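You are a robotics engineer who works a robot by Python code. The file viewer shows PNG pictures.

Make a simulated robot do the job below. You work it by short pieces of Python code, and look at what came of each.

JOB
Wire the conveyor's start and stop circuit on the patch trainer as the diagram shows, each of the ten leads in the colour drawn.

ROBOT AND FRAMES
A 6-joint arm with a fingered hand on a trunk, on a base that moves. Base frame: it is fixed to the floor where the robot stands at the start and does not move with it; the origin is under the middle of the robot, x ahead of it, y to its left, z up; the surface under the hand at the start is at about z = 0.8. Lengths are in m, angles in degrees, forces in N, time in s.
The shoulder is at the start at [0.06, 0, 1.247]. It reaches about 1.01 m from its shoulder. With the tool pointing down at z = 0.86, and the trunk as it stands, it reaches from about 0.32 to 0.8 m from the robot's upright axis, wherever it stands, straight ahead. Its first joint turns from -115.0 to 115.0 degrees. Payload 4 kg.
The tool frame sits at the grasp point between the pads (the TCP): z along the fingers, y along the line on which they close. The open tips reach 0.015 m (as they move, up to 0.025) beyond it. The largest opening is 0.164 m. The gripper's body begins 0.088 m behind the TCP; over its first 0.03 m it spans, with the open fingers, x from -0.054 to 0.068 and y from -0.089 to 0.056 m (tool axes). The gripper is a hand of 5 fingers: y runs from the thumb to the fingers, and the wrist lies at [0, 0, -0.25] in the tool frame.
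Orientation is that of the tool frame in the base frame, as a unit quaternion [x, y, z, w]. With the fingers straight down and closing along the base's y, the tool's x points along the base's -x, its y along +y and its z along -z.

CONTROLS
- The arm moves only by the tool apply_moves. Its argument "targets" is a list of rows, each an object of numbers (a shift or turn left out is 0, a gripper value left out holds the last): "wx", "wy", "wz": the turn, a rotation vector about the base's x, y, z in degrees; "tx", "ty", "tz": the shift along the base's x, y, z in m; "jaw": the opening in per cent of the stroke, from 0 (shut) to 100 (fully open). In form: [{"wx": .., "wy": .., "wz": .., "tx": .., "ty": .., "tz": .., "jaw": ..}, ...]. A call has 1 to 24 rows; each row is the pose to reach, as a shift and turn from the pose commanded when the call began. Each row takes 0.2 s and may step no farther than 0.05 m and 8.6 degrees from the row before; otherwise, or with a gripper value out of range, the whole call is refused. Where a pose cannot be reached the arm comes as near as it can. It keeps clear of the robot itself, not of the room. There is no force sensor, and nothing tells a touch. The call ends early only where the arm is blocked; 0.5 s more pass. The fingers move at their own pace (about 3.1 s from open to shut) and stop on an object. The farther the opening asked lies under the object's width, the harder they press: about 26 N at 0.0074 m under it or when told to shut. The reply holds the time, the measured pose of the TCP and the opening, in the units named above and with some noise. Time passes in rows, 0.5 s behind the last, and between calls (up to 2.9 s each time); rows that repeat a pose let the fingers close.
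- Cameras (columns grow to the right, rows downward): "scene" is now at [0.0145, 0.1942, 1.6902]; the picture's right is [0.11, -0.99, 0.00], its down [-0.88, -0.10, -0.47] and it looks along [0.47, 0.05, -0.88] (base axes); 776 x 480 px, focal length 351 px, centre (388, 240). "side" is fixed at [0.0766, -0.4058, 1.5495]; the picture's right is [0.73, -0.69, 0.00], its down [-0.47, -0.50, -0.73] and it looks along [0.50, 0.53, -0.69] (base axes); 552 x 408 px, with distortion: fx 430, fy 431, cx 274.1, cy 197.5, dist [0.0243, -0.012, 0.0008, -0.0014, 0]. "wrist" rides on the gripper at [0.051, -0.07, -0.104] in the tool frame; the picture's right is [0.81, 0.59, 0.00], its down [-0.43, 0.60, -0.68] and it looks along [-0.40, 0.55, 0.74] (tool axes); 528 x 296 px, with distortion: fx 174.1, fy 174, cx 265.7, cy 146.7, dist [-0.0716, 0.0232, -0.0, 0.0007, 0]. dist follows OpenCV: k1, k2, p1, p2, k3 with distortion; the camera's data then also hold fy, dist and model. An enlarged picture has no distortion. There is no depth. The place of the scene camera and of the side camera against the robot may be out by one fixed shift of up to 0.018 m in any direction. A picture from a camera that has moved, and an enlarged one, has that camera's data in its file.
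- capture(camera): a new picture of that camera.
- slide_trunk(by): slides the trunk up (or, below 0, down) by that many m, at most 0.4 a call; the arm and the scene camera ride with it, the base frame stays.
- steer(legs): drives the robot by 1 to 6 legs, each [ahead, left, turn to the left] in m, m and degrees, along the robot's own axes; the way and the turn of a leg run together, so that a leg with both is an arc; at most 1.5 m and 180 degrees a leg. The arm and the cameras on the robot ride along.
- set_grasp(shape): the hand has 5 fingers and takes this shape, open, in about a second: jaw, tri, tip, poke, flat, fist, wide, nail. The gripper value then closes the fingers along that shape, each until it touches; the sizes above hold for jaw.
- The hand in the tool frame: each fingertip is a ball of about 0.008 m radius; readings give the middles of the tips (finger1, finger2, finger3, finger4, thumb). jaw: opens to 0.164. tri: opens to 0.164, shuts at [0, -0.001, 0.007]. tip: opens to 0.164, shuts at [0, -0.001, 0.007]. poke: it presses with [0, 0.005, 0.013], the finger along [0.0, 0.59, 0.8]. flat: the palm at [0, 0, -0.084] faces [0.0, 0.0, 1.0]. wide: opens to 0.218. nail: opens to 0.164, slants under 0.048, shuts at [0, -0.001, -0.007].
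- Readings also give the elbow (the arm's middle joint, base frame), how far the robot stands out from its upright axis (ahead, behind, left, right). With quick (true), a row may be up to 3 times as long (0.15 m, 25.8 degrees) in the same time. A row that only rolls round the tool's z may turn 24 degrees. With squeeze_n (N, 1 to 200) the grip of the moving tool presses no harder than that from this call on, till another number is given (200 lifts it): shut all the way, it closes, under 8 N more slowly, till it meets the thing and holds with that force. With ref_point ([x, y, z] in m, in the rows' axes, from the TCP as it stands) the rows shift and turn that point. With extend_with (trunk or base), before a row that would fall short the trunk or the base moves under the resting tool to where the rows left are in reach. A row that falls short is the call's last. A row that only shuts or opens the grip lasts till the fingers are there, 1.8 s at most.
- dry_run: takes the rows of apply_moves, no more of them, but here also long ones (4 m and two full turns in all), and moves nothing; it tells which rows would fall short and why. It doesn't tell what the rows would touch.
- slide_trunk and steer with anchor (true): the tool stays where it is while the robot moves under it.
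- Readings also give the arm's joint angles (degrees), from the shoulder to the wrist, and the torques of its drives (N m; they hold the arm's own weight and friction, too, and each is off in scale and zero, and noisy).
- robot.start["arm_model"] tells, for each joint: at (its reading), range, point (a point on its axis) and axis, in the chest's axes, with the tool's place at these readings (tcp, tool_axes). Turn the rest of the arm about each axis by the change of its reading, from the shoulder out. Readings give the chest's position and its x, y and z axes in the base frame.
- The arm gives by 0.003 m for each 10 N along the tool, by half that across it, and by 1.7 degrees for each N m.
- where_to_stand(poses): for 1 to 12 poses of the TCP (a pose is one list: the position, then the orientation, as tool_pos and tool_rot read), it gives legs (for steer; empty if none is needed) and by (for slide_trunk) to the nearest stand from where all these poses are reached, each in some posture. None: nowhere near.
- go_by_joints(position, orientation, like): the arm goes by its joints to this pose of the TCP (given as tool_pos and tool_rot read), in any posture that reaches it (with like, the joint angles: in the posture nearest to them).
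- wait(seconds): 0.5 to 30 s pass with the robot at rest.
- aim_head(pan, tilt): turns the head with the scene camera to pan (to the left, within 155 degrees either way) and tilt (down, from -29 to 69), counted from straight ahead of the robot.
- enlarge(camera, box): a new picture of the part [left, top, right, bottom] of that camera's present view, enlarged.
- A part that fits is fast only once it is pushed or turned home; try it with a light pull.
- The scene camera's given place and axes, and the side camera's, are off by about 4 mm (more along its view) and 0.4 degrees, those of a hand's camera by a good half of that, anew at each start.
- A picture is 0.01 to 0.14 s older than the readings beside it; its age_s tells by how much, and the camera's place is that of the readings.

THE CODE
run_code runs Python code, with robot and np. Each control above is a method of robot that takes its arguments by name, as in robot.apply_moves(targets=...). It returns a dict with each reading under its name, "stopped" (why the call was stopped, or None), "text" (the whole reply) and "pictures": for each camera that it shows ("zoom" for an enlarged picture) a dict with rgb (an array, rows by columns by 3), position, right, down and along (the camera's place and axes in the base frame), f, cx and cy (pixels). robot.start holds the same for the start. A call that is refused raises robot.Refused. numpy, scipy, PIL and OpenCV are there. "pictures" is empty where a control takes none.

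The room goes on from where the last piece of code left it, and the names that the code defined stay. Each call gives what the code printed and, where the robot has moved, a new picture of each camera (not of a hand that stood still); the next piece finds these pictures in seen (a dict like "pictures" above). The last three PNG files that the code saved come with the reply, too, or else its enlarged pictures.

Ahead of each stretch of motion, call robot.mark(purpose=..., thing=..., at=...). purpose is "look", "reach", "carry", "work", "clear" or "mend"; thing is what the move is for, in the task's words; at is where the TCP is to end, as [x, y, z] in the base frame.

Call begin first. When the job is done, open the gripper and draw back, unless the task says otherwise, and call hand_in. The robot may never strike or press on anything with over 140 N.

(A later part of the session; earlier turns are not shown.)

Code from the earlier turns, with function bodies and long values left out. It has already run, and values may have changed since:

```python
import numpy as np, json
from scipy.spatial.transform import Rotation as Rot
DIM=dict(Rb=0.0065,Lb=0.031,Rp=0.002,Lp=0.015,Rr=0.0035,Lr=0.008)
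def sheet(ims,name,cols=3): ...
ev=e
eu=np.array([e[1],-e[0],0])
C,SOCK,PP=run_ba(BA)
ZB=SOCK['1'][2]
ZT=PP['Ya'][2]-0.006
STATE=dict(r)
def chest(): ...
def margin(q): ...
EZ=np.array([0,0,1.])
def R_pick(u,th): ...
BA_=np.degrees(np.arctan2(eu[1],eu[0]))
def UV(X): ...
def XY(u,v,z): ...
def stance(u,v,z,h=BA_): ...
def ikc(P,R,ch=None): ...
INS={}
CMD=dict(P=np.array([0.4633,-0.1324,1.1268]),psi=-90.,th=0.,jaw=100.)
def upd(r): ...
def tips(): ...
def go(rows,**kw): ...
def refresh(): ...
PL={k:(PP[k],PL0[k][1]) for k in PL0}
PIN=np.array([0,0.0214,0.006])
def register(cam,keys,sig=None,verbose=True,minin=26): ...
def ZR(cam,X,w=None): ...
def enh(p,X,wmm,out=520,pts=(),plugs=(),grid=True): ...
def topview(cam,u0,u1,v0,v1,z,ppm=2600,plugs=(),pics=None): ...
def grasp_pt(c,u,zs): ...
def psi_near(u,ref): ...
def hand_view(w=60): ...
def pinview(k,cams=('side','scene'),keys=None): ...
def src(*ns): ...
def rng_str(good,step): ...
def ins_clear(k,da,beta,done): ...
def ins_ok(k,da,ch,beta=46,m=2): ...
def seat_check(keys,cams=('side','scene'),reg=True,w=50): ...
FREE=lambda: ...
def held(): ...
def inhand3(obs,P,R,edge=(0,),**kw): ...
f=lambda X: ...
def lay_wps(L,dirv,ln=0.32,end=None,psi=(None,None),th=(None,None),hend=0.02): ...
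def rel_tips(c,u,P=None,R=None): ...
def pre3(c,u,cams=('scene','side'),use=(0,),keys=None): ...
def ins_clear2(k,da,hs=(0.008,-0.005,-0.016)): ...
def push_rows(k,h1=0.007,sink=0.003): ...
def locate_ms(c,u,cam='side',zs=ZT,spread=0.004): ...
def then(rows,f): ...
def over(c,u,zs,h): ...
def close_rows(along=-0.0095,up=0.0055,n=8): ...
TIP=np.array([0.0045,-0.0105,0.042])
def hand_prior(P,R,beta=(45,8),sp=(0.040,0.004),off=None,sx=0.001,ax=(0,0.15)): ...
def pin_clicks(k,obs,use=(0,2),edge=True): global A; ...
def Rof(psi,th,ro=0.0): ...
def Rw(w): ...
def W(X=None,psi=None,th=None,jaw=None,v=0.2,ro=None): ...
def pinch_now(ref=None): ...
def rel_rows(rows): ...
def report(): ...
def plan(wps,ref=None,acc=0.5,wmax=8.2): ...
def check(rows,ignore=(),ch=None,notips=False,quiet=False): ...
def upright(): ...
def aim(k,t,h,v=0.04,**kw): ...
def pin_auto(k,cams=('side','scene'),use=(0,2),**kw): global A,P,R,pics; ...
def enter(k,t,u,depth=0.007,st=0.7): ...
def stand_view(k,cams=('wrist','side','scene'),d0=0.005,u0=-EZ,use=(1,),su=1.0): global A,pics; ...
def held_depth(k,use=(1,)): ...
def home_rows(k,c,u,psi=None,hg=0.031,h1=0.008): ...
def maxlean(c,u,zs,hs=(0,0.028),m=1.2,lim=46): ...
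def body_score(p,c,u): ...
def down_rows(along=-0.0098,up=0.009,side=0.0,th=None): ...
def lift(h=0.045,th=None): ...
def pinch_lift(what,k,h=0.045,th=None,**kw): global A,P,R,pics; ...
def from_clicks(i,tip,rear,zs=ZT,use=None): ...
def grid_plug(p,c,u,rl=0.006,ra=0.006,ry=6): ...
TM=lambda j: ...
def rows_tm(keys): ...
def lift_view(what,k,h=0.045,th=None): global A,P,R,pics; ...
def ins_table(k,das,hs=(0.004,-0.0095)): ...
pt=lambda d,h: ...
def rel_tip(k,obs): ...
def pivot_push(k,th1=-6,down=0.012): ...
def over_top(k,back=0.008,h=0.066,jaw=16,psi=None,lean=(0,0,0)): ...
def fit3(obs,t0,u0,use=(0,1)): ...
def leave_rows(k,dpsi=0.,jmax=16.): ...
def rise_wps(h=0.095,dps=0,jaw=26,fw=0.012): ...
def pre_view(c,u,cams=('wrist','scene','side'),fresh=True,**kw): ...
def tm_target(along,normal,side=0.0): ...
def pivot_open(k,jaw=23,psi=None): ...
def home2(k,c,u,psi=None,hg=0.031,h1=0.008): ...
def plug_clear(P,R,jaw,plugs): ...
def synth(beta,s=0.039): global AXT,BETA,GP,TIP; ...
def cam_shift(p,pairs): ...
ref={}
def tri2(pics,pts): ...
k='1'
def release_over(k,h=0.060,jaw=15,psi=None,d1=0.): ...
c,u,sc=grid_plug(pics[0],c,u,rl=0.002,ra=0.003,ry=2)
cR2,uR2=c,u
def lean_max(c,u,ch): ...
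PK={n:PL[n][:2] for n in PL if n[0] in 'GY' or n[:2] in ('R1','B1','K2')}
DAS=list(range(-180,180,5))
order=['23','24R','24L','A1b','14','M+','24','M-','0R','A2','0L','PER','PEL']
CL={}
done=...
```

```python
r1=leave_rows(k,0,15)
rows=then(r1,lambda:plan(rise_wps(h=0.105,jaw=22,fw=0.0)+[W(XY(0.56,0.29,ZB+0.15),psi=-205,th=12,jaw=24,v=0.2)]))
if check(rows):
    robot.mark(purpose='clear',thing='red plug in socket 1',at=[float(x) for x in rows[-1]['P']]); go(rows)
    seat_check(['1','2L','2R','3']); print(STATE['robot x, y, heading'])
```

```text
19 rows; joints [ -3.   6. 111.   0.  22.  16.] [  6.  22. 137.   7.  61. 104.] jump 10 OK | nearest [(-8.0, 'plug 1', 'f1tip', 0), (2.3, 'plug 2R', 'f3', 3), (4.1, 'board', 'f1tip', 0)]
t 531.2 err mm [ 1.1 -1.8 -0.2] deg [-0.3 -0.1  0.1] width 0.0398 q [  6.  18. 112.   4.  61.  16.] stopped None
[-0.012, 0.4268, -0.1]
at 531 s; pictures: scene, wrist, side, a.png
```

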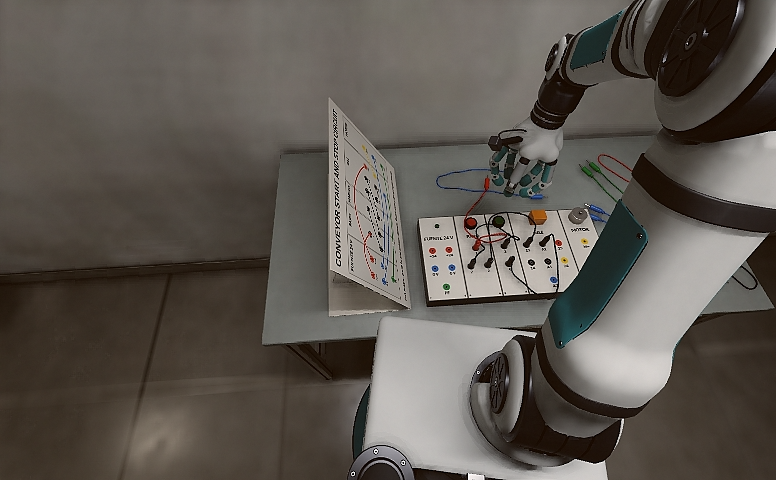

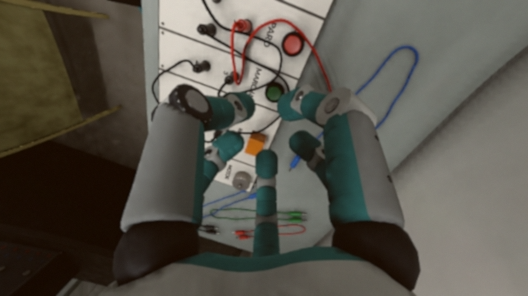

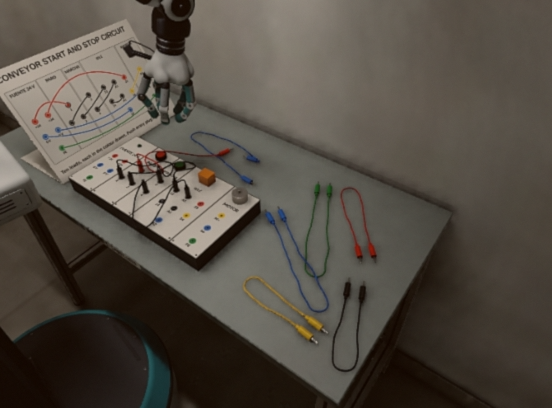

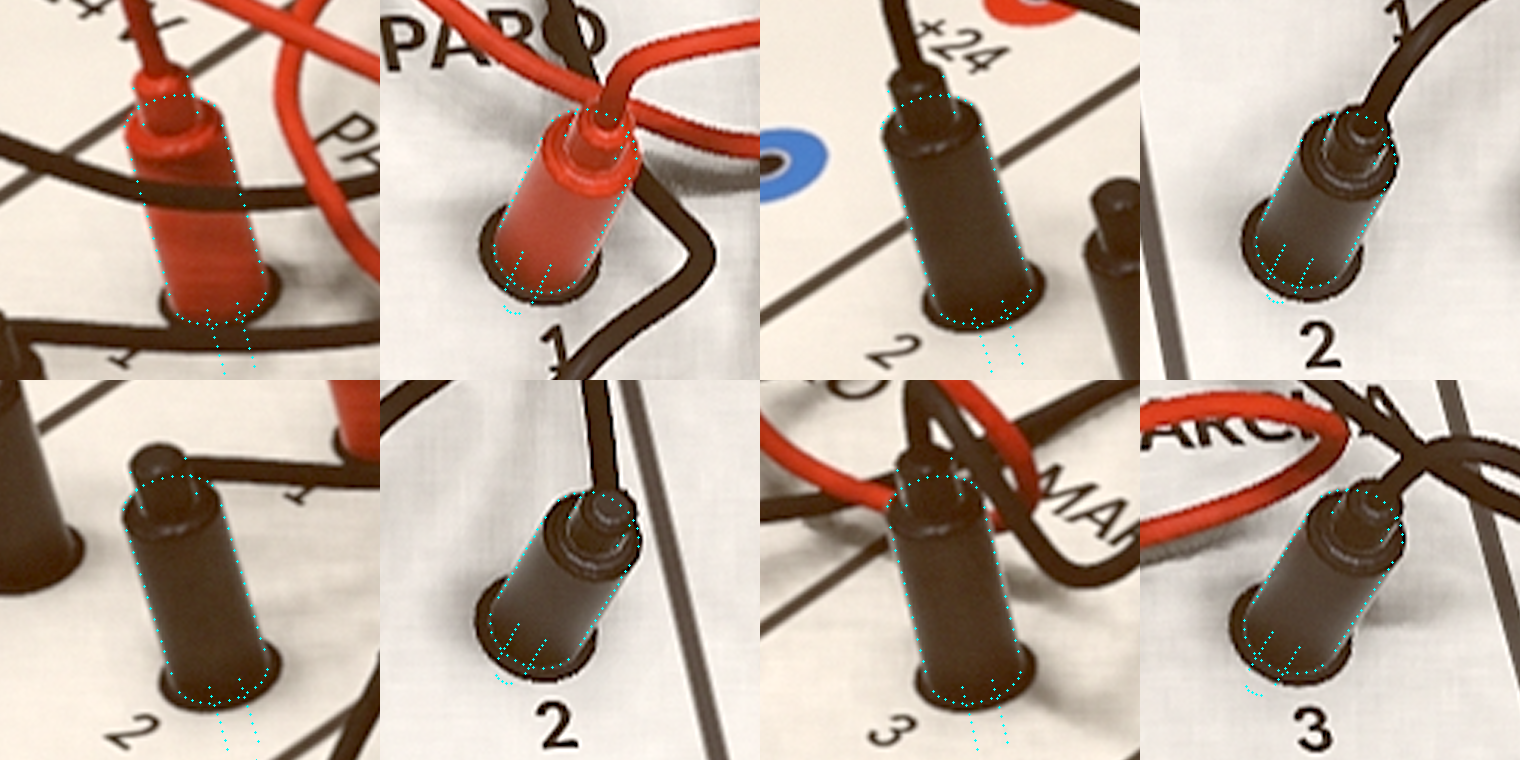

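```python
def drive(u,v):
    b0=np.array(STATE['robot x, y, heading']); cp,cR=chest(); d=XY(u,v,0)-cp*[1,1,0]; h=np.radians(b0[2])
    robot.mark(purpose='reach',thing=WHAT,at=[float(x) for x in CMD['P']+d])
    r=robot.steer(legs=[[float(d[0]*np.cos(h)+d[1]*np.sin(h)),float(-d[0]*np.sin(h)+d[1]*np.cos(h)),0.0]]); upd(r); b1=np.array(STATE['robot x, y, heading'])
    Rz=Rot.from_euler('z',b1[2]-b0[2],degrees=True).as_matrix(); CMD['P']=Rz@(CMD['P']-[b0[0],b0[1],0])+[b1[0],b1[1],0]; CMD['psi']+=b1[2]-b0[2]
    print('stopped',r['stopped'],'chest',np.round(UV(chest()[0]),4),b1); report()
WHAT='first plug of the other red lead'
drive(0.027,-0.025)
refresh()
for cam in ('scene','side'): register(cam,FREE())
topview('side',0.30,0.85,-0.33,0.22,ZT+0.004,2200).save('a.png')
```

```text
stopped None chest [ 0.0261 -0.0271  1.1594] [ 0.0296 -0.0259 -0.1   ]
t 534.0 err mm [ 1.6  4.  -0.4] deg [-0.3 -0.  -0. ] width 0.0398 q [  6.  18. 112.   4.  61.  16.] stopped None
scene 24L(-0.2,0.4|8.0,47) 24R(-0.2,0.4|8.0,47) 23(-0.2,0.3|8.1,48) M+(-0.2,0.3|8.0,48) 0L(-0.3,0.4|8.1,47) 0R(-0.2,0.4|8.1,47) 14(-0.3,0.4|8.1,48) A1b(-0.2,0.4|8.1,40) 24(-0.2,0.3|8.0,48) M-(-0.2,0.3|8.1,48) PEL(-0.2,0.4|7.9,47) A2(-0.2,0.4|8.1,42) PER(-0.2,0.3|8.0,48)
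 -> [ 0.12  0.09  0.1  -0.02 -0.02  0.  ] rms 0.3
side 24L(0.1,0.1|7.8,43) 24R(0.1,0.2|7.8,34) 23(0.1,-0.0|7.9,47) M+(0.2,-0.0|7.8,47) 0R(-0.0,0.1|7.9,43) 14(-0.1,0.1|7.9,32) A1b(0.0,0.1|7.9,48) 24(0.0,-0.0|7.8,48) M-(0.1,-0.0|8.0,48) A2(0.0,-0.0|8.0,44) PER(0.0,-0.1|8.0,47)
 -> [-0.16 -0.    0.31  0.   -0.   -0.  ] rms 0.45
at 534 s; pictures: scene, wrist, side, a.png
```

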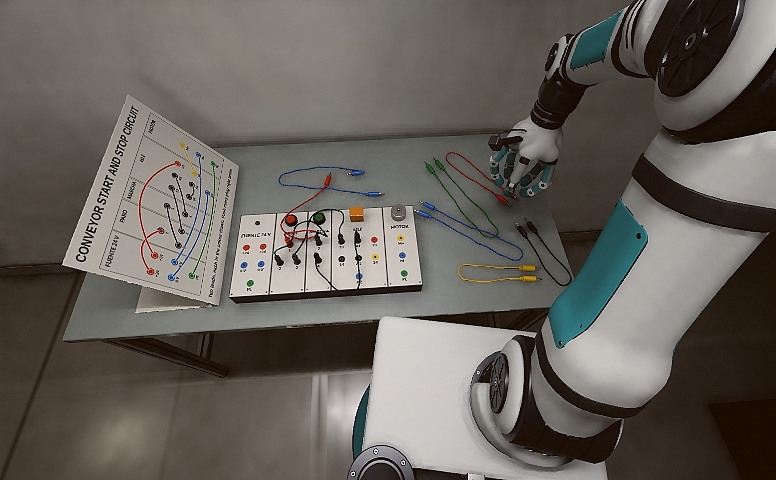

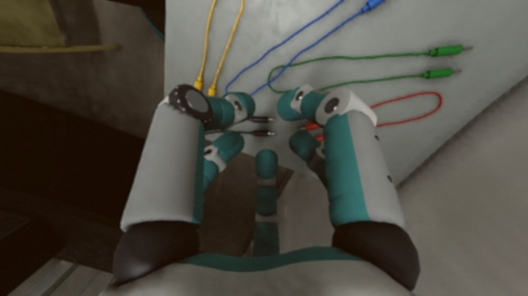

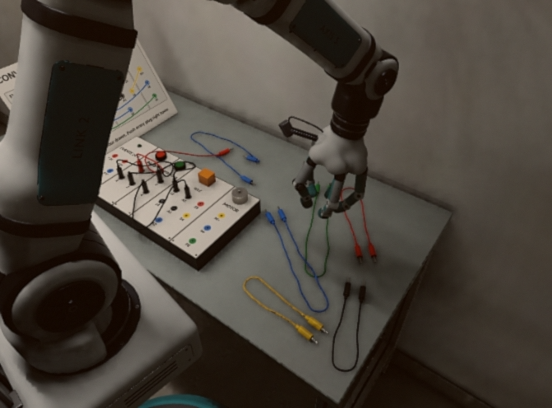

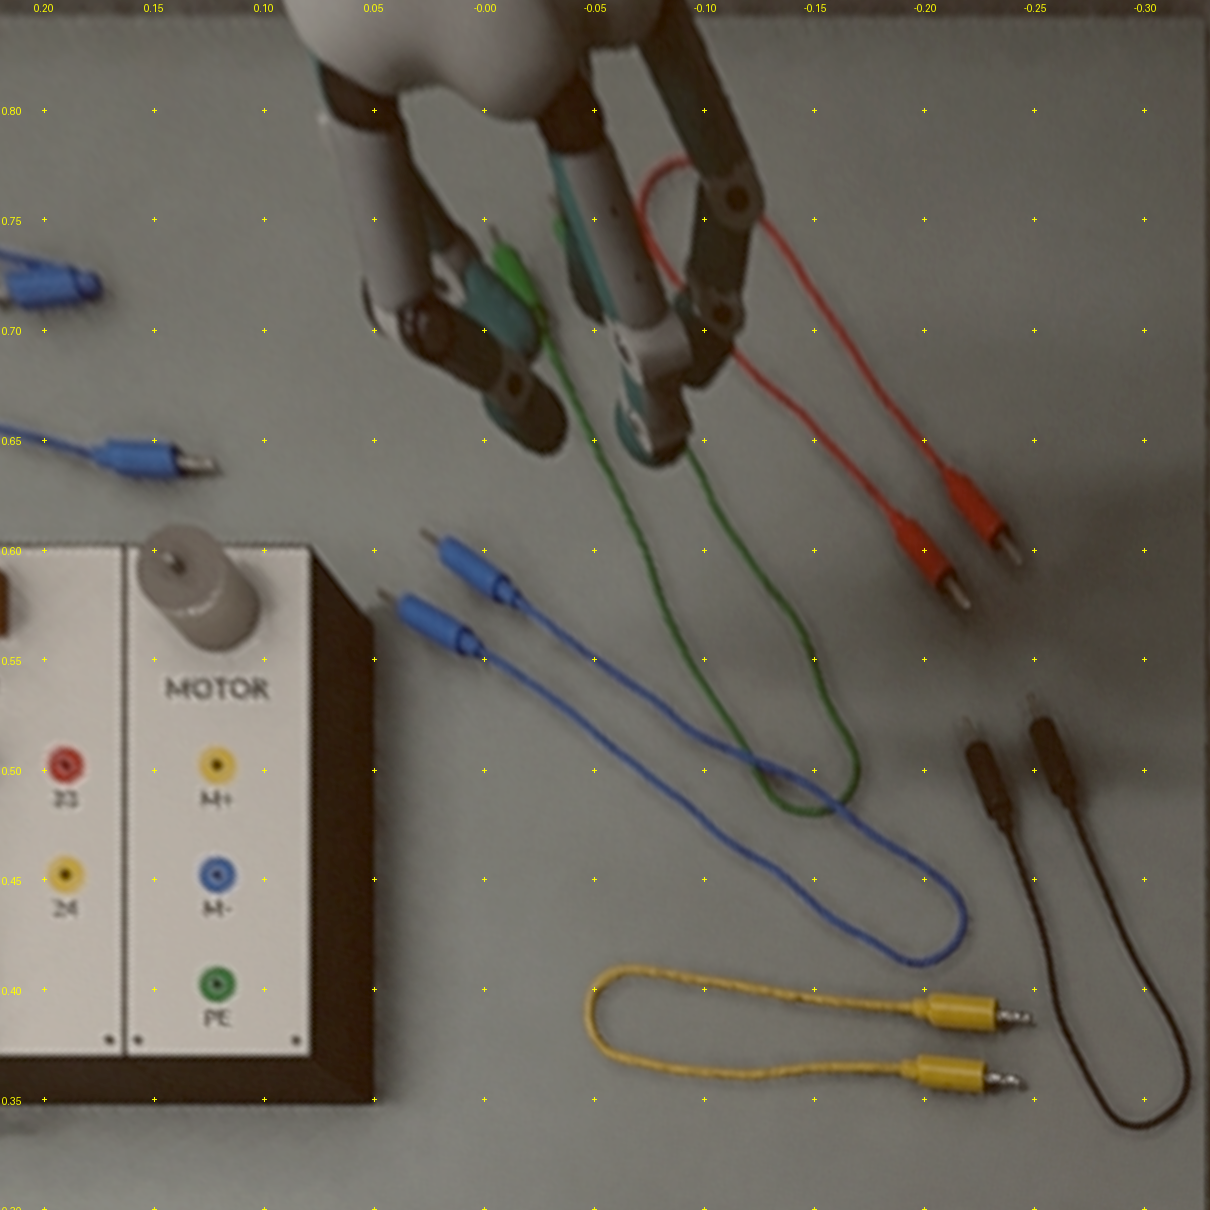

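```python
CMD['P']=CMD['P']+np.array([0.0,0.0045,0])
def refit(n,cam='side',r=0.003):
    c_,u_=PL[n][:2] if isinstance(n,str) else n; c_,u_,sc=grid_plug(ZR(cam,c_,130 if cam=='wrist' else None),np.array(c_),np.array(u_),rl=r,ra=r,ry=4); print(n if isinstance(n,str) else '',np.round(UV(c_),4),round(np.degrees(np.arctan2(u_[1],u_[0]))-BA_,1),round(sc,2)); return c_,u_
c,u=refit('R1a'); cT,uT=refit('R1b'); print(maxlean(c,u,ZT),(cT-c)@np.cross(EZ,u))
ps=psi_near(u,CMD['psi']+70); print(ps)
rows=plan([W(over(c,u,ZT,0.09)-eu*0.005,psi=ps-12,th=32,jaw=23,v=0.2),W(over(c,u,ZT,0.028),psi=ps,th=42,v=0.12)])
if check(rows):
    robot.mark(purpose='reach',thing=WHAT,at=[float(x) for x in rows[-1]['P']]); go(rows); c2,u2=pre_view(c,u)
```

```text
R1a [ 0.5945 -0.2028  0.8035] -141.6 4.63
R1b [ 0.6142 -0.2266  0.8035] -140.7 4.73
[np.float64(43.0), np.float64(42.0)] 0.03091182388894139
-131.20925358201973
12 rows; joints [ -5.  22.  74. -28.  63. -30.] [  6.  61. 109.   3.  79.  10.] jump 6 OK | nearest [(24.4, 'table', 'f2tip', 11), (87.9, 'wall', 'wrist', 11), (184.3, 'board', 'f2', 11)]
t 536.7 err mm [ 1.5 -2.6 -0.2] deg [ 0.1 -0.2  0. ] width 0.0396 q [ -5.  60.  75. -28.  79. -30.] stopped None
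true-cmd [ 3.1 -1.1  0.1] plug moved [ 4.7  0.8 -0. ] -1.0 score 4.38 | tips along/left/normal [[-4.7, -16.4, 27.9], [-5.2, 15.8, 28.7]] heights [33.9 34.7]
at 537 s; pictures: scene, wrist, side, a.png
```

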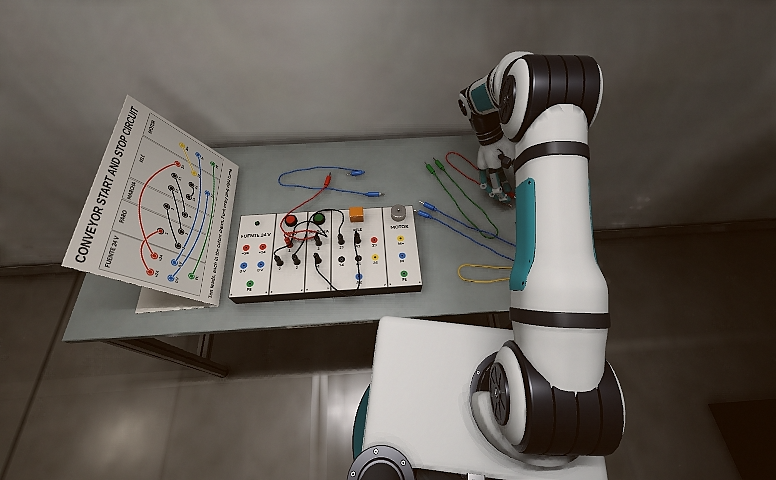

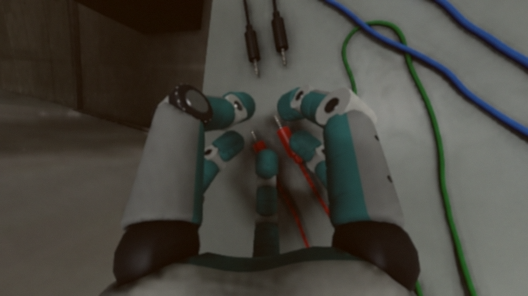

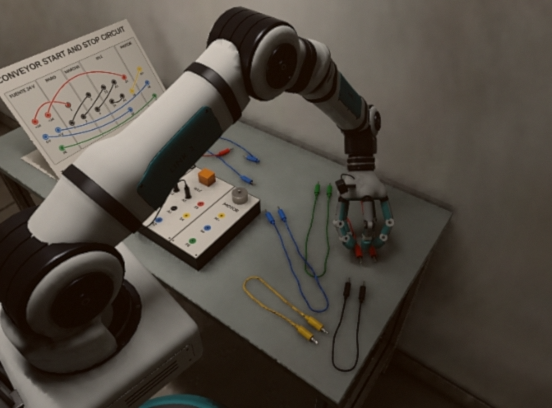

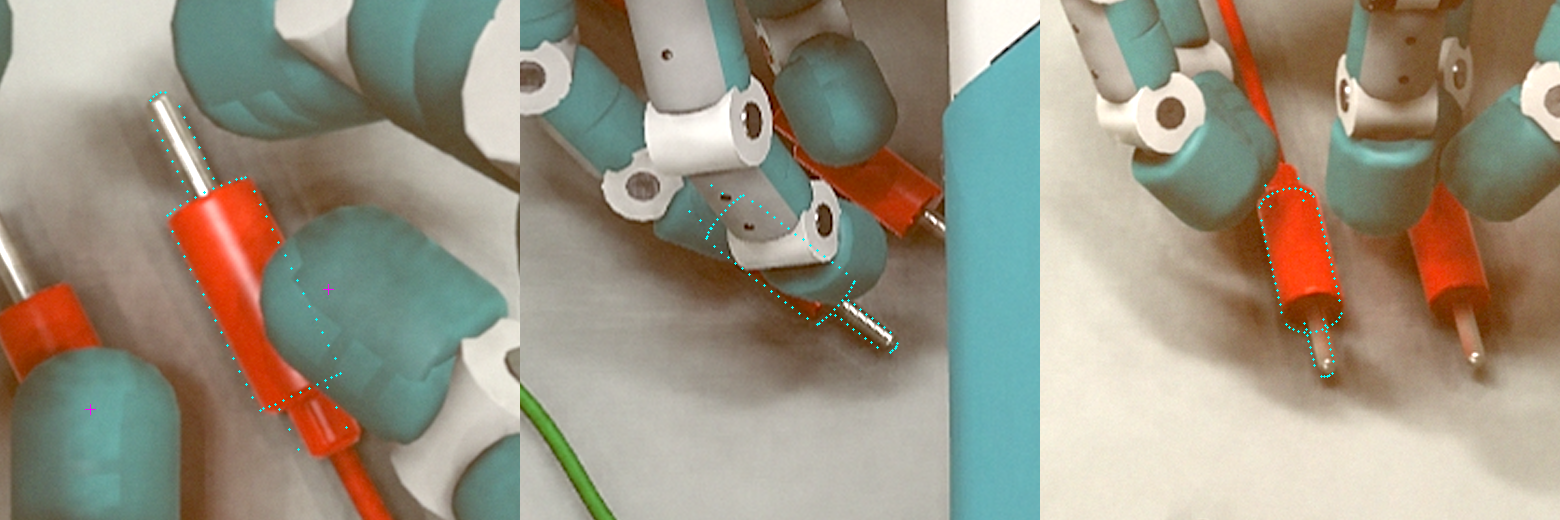

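```python
def descend(al=-0.0085,nm=0.0032,side=0.0,psi=None,th=None,jaw=None):
    X0=tm_target(al,nm,side); return rows_tm([(X0+EZ*0.010,psi,th,jaw,2),(X0,None,None,None,2)])
def close_pinch(al=-0.0082,nm=0.0022,side=0.0,psi=None):
    X0=tm_target(al,nm,side); return rows_tm([(X0,psi,None,19,1),(X0,None,None,12,2),(X0,None,None,12,1),(X0+EZ*0.0003,None,None,5,1),(X0+EZ*0.0008,None,None,5,1)])
rows=descend(side=-0.0007,th=42.8,jaw=22)
if check(rows):
    go(rows); c2,u2=pre_view(c2,u2)
```

```text
4 rows; joints [ -5.  62.  71. -28.  79. -30.] [ -5.  65.  73. -28.  80. -29.] jump 2 OK | nearest [(-0.7, 'table', 'f2tip', 3), (82.7, 'wall', 'wrist', 1), (179.5, 'board', 'palm', 3)]
t 537.9 err mm [ 0.9 -2.4 -0.3] deg [ 0.1 -0.   0.1] width 0.0354 q [ -5.  64.  71. -28.  79. -29.] stopped None
true-cmd [ 3.4 -0.9  0.1] plug moved [-0.2  0.2 -0. ] 1.0 score 5.0 | tips along/left/normal [[-8.8, -14.8, 3.2], [-9.4, 14.9, 3.2]] heights [9.2 9.2]
at 538 s; pictures: scene, wrist, side, a.png
```

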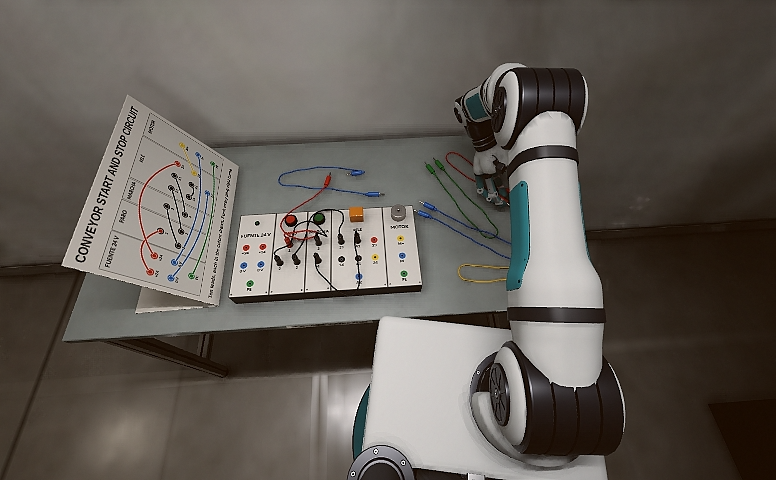

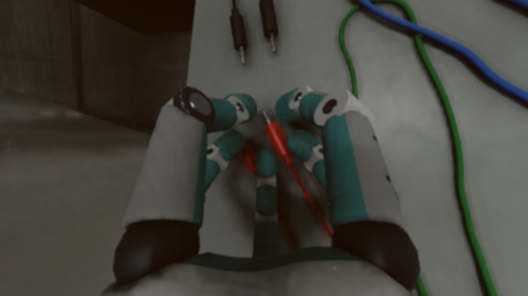

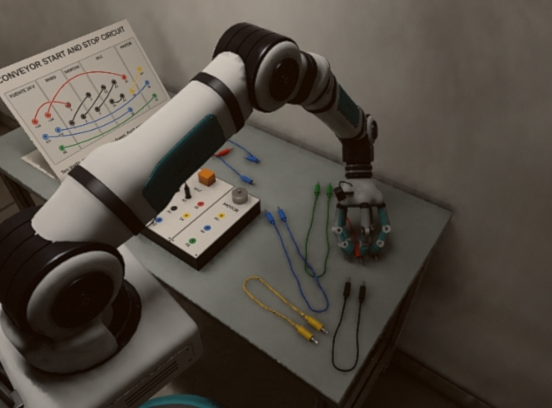

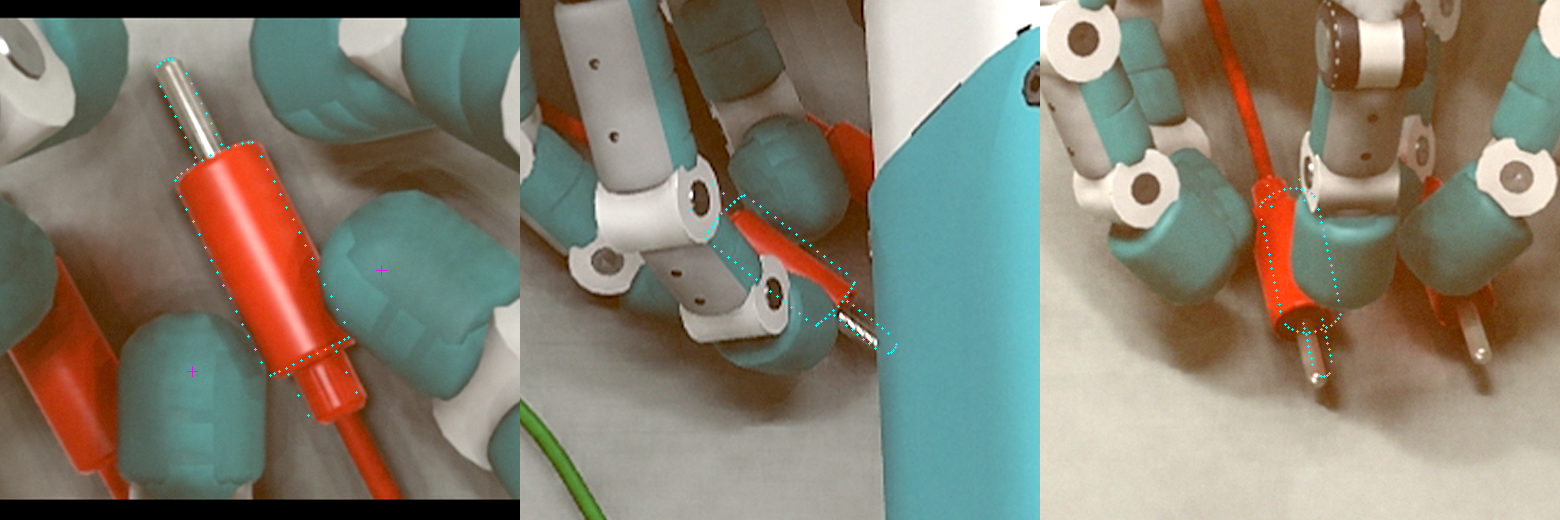

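```python
def close_pinch(al=-0.0082,nm=0.0021,side=0.0,psi=None,dz=-0.0008):
    X0=tm_target(al,nm,side); return rows_tm([(X0,psi,None,18,1),(X0,None,None,12,2),(X0+EZ*dz*0.5,None,None,12,1),(X0+EZ*dz,None,None,5,1),(X0+EZ*dz,None,None,5,1)])
rows=close_pinch()
if check(rows):
    go(rows,squeeze_n=10); T=tips()
    if T[1][0]-T[2][0]>0.022: lift_view('red plug','23',h=0.05,th=36)
    else: A,pics,P,R=hand_view()
```

```text
6 rows; joints [ -6.  65.  69. -28.  79. -29.] [ -5.  67.  71. -28.  80. -29.] jump 1 OK | nearest [(-2.7, 'table', 'f2tip', 4), (77.0, 'wall', 'wrist', 4), (176.3, 'board', 'palm', 4)]
t 539.2 err mm [ 0.8 -0.8  0.6] deg [0.1 0.1 0.1] width 0.0193 q [ -6.  66.  69. -28.  80. -29.] stopped None
tips mm [[8.0, -2.2, 1.9], [12.1, 9.3, 5.3], [-11.9, 9.4, 3.6], [-9.4, -3.8, 1.6], [-0.7, -11.8, 2.8]]
tips mm [[8.0, -2.2, 1.9], [12.1, 9.3, 5.3], [-11.9, 9.4, 3.6], [-9.4, -3.8, 1.6], [-0.7, -11.8, 2.8]]
t 540.5 err mm [ 1.1 -1.3 -2.8] deg [-0.1  0.   0.2] width 0.0173 q [ -4.  56.  78. -26.  74. -31.] stopped None
tips mm [[8.0, -2.2, 1.9], [12.1, 9.3, 5.3], [-11.9, 9.4, 3.6], [-9.4, -3.8, 1.6], [0.1, -11.5, 4.3]]
at 541 s; pictures: scene, wrist, side, a.png
```

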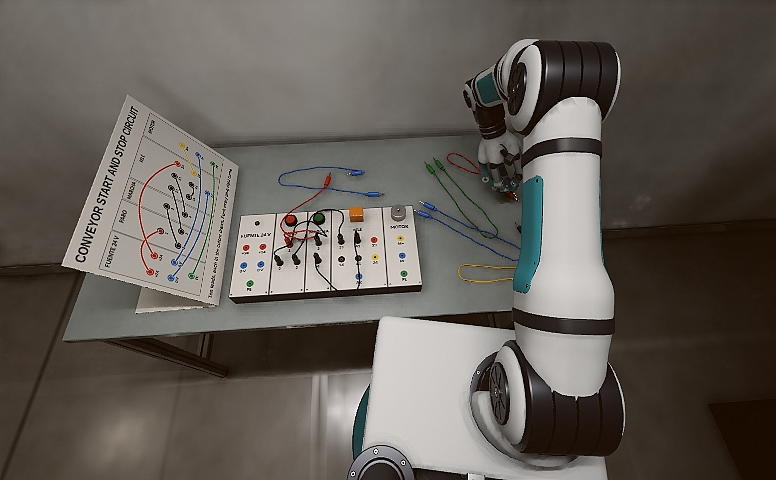

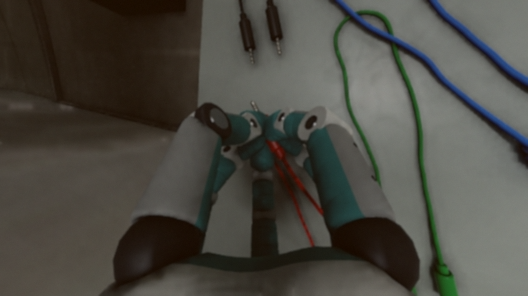

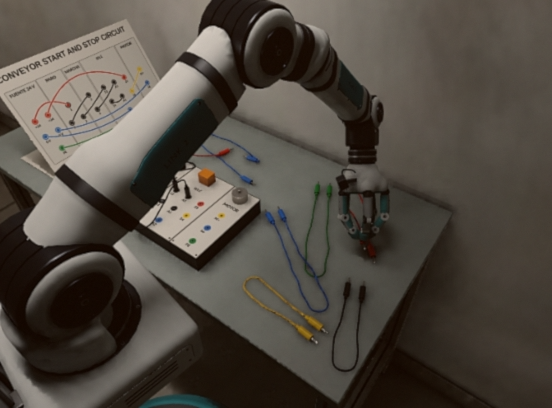

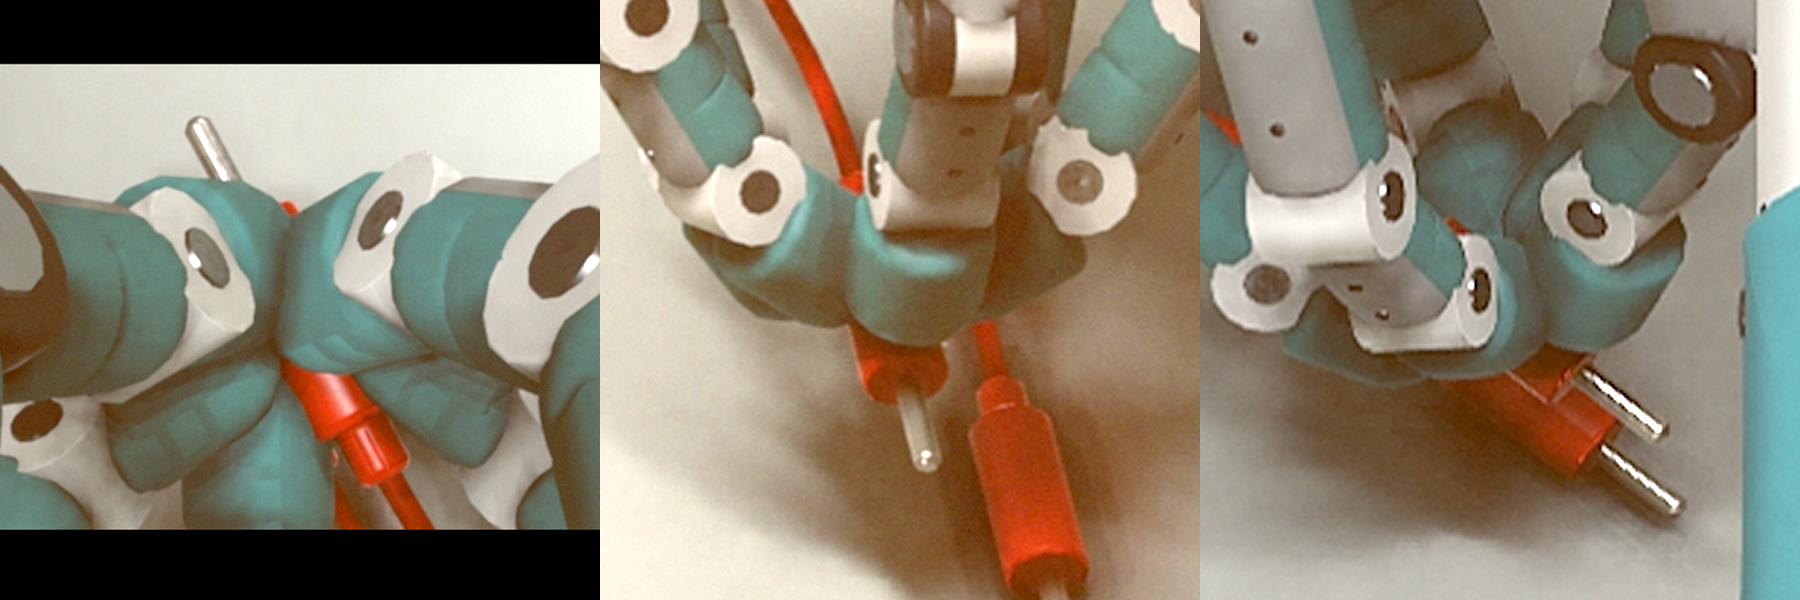

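```python
t,u=inhand3([(0,(196,126),0.0),(0,(381,469),0.053),(1,(326,461),0.0),(2,(459,432),0.0)],P,R,edge=(),beta=(47,6),sp=(0.040,0.003))
k='23'; S_=SOCK[k]; us,vs,_=UV(S_); o=upright(); ins_table(k,range(75,106,5))
ps=BA_+180+88-360
rows=plan([W(XY(0.575,-0.17,ZT+0.15),th=5,psi=-122,v=0.16),W(XY(0.53,0.0,ZT+0.235),th=-30,psi=-100,v=0.18),W(XY(0.485,0.15,ZT+0.215),psi=ps,v=0.13,**o),W(S_+EZ*0.08+ev*0.0,v=0.12),W(S_+EZ*0.014,v=0.08)],ref=TIP)
check(rows)
```

```text
tip [ -0.7 -18.2  34.4] axis [-0.007 -0.74   0.673] beta 47.7 pinch from tip 40.6 off axis 3.6 thumb behind tip 25.2 [ 1.08 -1.48 -0.28 -0.59  1.91 -0.05 -1.4  -1.07  0.06  0.03 -0.01  0.04  0.02]
75 [(3.3, 'board', 'f5'), (8.4, 'motor', 'f4'), (26.7, 'plug A1t', 'f2tip')] 3.2 [[137, 95, 46, -164], [135, 79, 29, -138], [129, 34, 23, -86], [120, 0, 34, -46]]
80 [(3.3, 'board', 'f5'), (4.7, 'motor', 'f4'), (27.8, 'plug A1t', 'f2tip')] 5.6 [[134, 88, 47, -162], [133, 73, 31, -137], [128, 34, 25, -91], [121, 0, 34, -51]]
85 [(2.3, 'motor', 'f4'), (3.3, 'board', 'f5'), (28.8, 'plug A1t', 'f2tip')] 7.6 [[131, 81, 48, -160], [131, 67, 33, -136], [128, 34, 27, -95], [121, 0, 34, -56]]
90 [(1.1, 'motor', 'f4'), (3.3, 'board', 'f5'), (29.8, 'plug A1t', 'f2tip')] 9.6 [[128, 75, 50, -158], [129, 62, 36, -136], [127, 33, 28, -100], [121, 0, 34, -61]]
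95 [(0.9, 'motor', 'f4'), (3.3, 'board', 'f5'), (29.8, 'plug A1t', 'f3tip')] 7.5 [[125, 69, 52, -156], [127, 58, 38, -137], [126, 32, 30, -104], [121, 0, 34, -66]]
100 [(1.7, 'motor', 'f4'), (3.3, 'board', 'f5'), (28.9, 'plug A1t', 'f3tip')] 5.6 [[122, 64, 54, -155], [125, 54, 40, -137], [125, 31, 32, -107], [122, 0, 33, -71]]
105 [(3.3, 'board', 'f5'), (3.8, 'motor', 'f4'), (27.9, 'plug A1t', 'f3tip')] 3.1 [[119, 59, 56, -154], [123, 50, 43, -138], [124, 29, 33, -111], [122, 0, 33, -76]]
25 rows; joints [ -10.    4.   83.  -24.   49. -156.] [  2.  51. 132.  76.  70. -33.] jump 10 OK | nearest [(23.7, 'motor', 'f4', 24), (26.8, 'board', 'f5', 24), (35.3, 'plug A1t', 'f2tip', 24)]
at 541 s; pictures: none, as the robot has not moved
```

```python
ps=BA_+180+81-360; o['th']=-46.5
rows=plan([W(XY(0.575,-0.17,ZT+0.15),th=5,psi=-124,v=0.16),W(XY(0.53,0.0,ZT+0.235),th=-30,psi=-104,v=0.18),W(XY(0.485,0.15,ZT+0.215),psi=ps,v=0.13,**o),W(S_+EZ*0.08,v=0.12),W(S_+EZ*0.013,v=0.08)],ref=TIP)
if check(rows):
    go(rows); tips(); A,pics,P,R,t,u=pinview(k,keys=FREE())
    X=S_+EZ*0.03; sheet([enh(ZR('side',X,90),X,170,out=750,pts=[S_])[0],enh(ZR('scene',X,90),X,170,out=750,pts=[S_])[0]],'b.png')
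```

```text
25 rows; joints [ -11.    3.   83.  -24.   46. -158.] [  2.  51. 136.  84.  70. -33.] jump 9 OK | nearest [(25.0, 'motor', 'f4', 24), (27.3, 'board', 'f5', 24), (32.9, 'plug A1t', 'f2tip', 24)]
t 548.6 err mm [ 2.  -1.6 -0.7] deg [ 0.2  0.3 -0.3] width 0.0173 q [ -11.   30.  134.   84.   46. -157.] stopped None
tips mm [[8.0, -2.2, 1.9], [12.1, 9.3, 5.3], [-10.7, 9.6, 4.1], [-9.4, -3.8, 1.6], [0.1, -11.5, 4.3]]
wrist 23(3.5,2.0|8.1,48) M+(3.8,0.9|8.2,48) 14(2.1,2.9|8.0,42) A1b(2.3,2.3|8.1,48) 24(2.6,1.7|8.0,48) A2(1.6,2.1|8.1,48)
 -> [ 1.99 -2.52 -0.49  0.09  0.13 -0.03] rms 0.47
true-cmd [ 0.2 -0.7  0.1] tip-socket [ 0.21 -0.51 13.18] axis [-0.002  -0.0168 -0.9999]
at 555 s; pictures: scene, wrist, side, a.png, b.png
```

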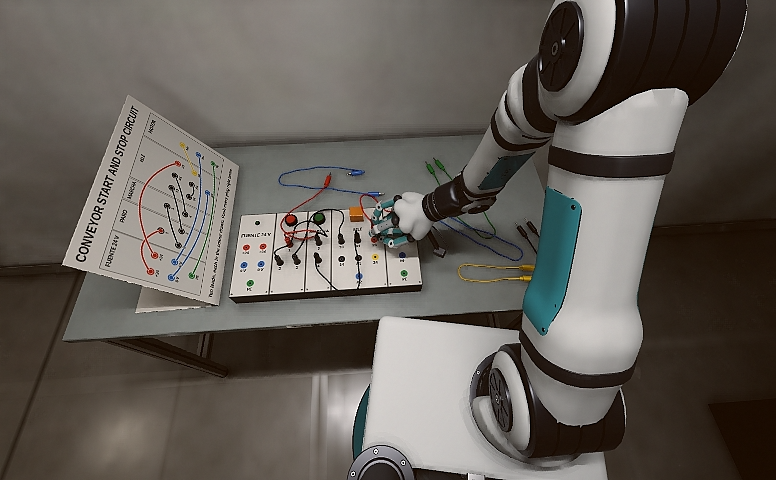

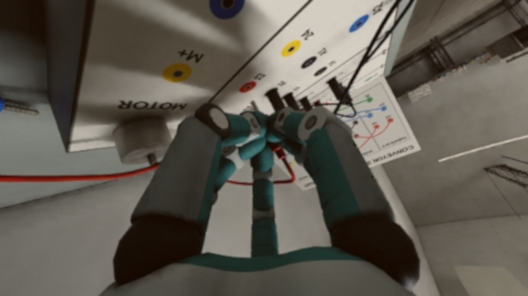

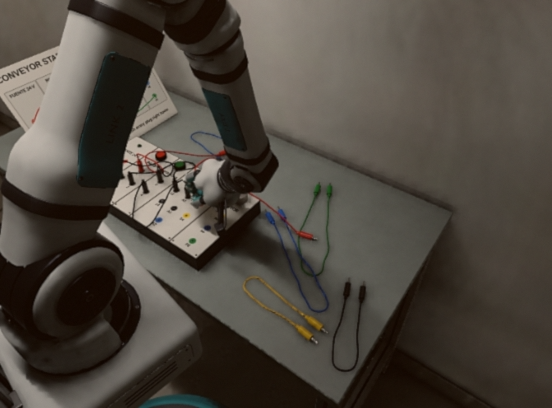

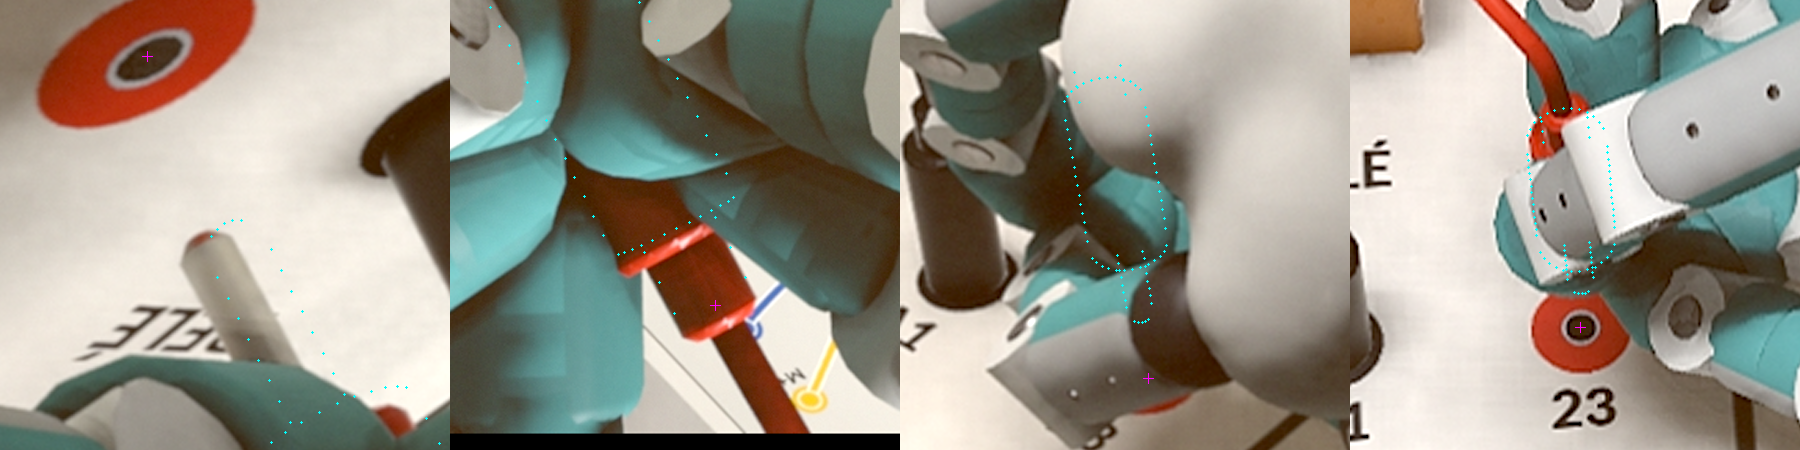

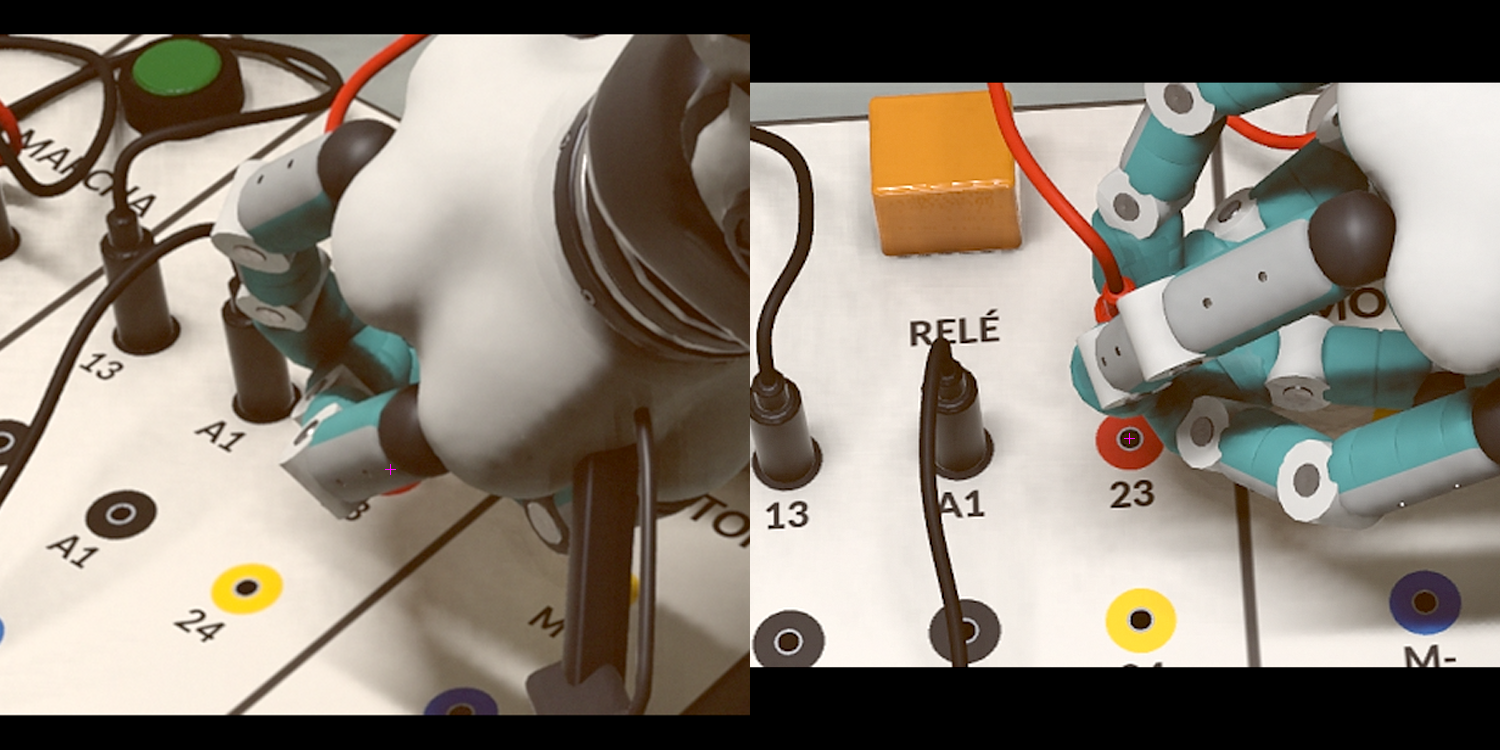

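```python
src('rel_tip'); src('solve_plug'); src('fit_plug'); print(DIM)
hs=ZR('scene',t-u*0.035,14); pics=[pics[0],pics[1],hs]
A=[enh(pics[0],t,22,out=600),enh(pics[1],t-u*0.048,26,out=600),enh(hs,t-u*0.03,50,out=750,pts=[S_])]; sheet([a[0] for a in A],'a.png')
```

```text
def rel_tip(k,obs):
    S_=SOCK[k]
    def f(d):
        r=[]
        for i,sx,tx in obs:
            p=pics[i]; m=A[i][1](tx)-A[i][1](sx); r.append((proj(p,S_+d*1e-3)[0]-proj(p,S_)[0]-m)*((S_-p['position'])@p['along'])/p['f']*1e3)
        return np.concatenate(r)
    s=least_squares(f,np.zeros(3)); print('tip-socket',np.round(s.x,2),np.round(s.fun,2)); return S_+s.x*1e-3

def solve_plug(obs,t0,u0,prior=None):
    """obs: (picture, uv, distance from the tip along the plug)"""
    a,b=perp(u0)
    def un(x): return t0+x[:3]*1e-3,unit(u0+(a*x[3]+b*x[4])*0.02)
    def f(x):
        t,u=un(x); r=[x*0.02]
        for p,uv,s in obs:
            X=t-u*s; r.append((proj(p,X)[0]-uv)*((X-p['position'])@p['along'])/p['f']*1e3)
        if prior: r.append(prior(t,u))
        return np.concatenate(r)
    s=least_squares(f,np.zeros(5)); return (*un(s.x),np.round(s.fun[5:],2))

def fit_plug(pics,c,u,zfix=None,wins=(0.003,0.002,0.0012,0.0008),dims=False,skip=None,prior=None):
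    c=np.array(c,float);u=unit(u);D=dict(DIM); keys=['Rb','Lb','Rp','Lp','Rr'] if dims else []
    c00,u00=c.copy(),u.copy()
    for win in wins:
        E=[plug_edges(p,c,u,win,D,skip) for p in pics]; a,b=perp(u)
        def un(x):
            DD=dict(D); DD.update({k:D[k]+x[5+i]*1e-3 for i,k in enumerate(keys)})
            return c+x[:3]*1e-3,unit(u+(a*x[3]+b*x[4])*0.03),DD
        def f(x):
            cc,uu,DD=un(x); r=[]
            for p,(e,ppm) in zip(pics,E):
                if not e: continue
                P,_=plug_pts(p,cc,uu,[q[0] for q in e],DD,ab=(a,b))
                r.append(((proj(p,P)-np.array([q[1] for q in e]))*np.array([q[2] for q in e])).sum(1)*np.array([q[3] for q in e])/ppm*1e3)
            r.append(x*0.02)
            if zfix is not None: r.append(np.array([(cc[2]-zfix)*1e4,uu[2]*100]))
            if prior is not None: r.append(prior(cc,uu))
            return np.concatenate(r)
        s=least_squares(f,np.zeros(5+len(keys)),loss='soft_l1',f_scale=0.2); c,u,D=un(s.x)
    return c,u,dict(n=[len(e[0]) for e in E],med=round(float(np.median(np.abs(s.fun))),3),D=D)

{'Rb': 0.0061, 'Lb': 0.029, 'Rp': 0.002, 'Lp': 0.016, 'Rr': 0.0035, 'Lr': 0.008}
at 557 s; pictures: none, as the robot has not moved
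```

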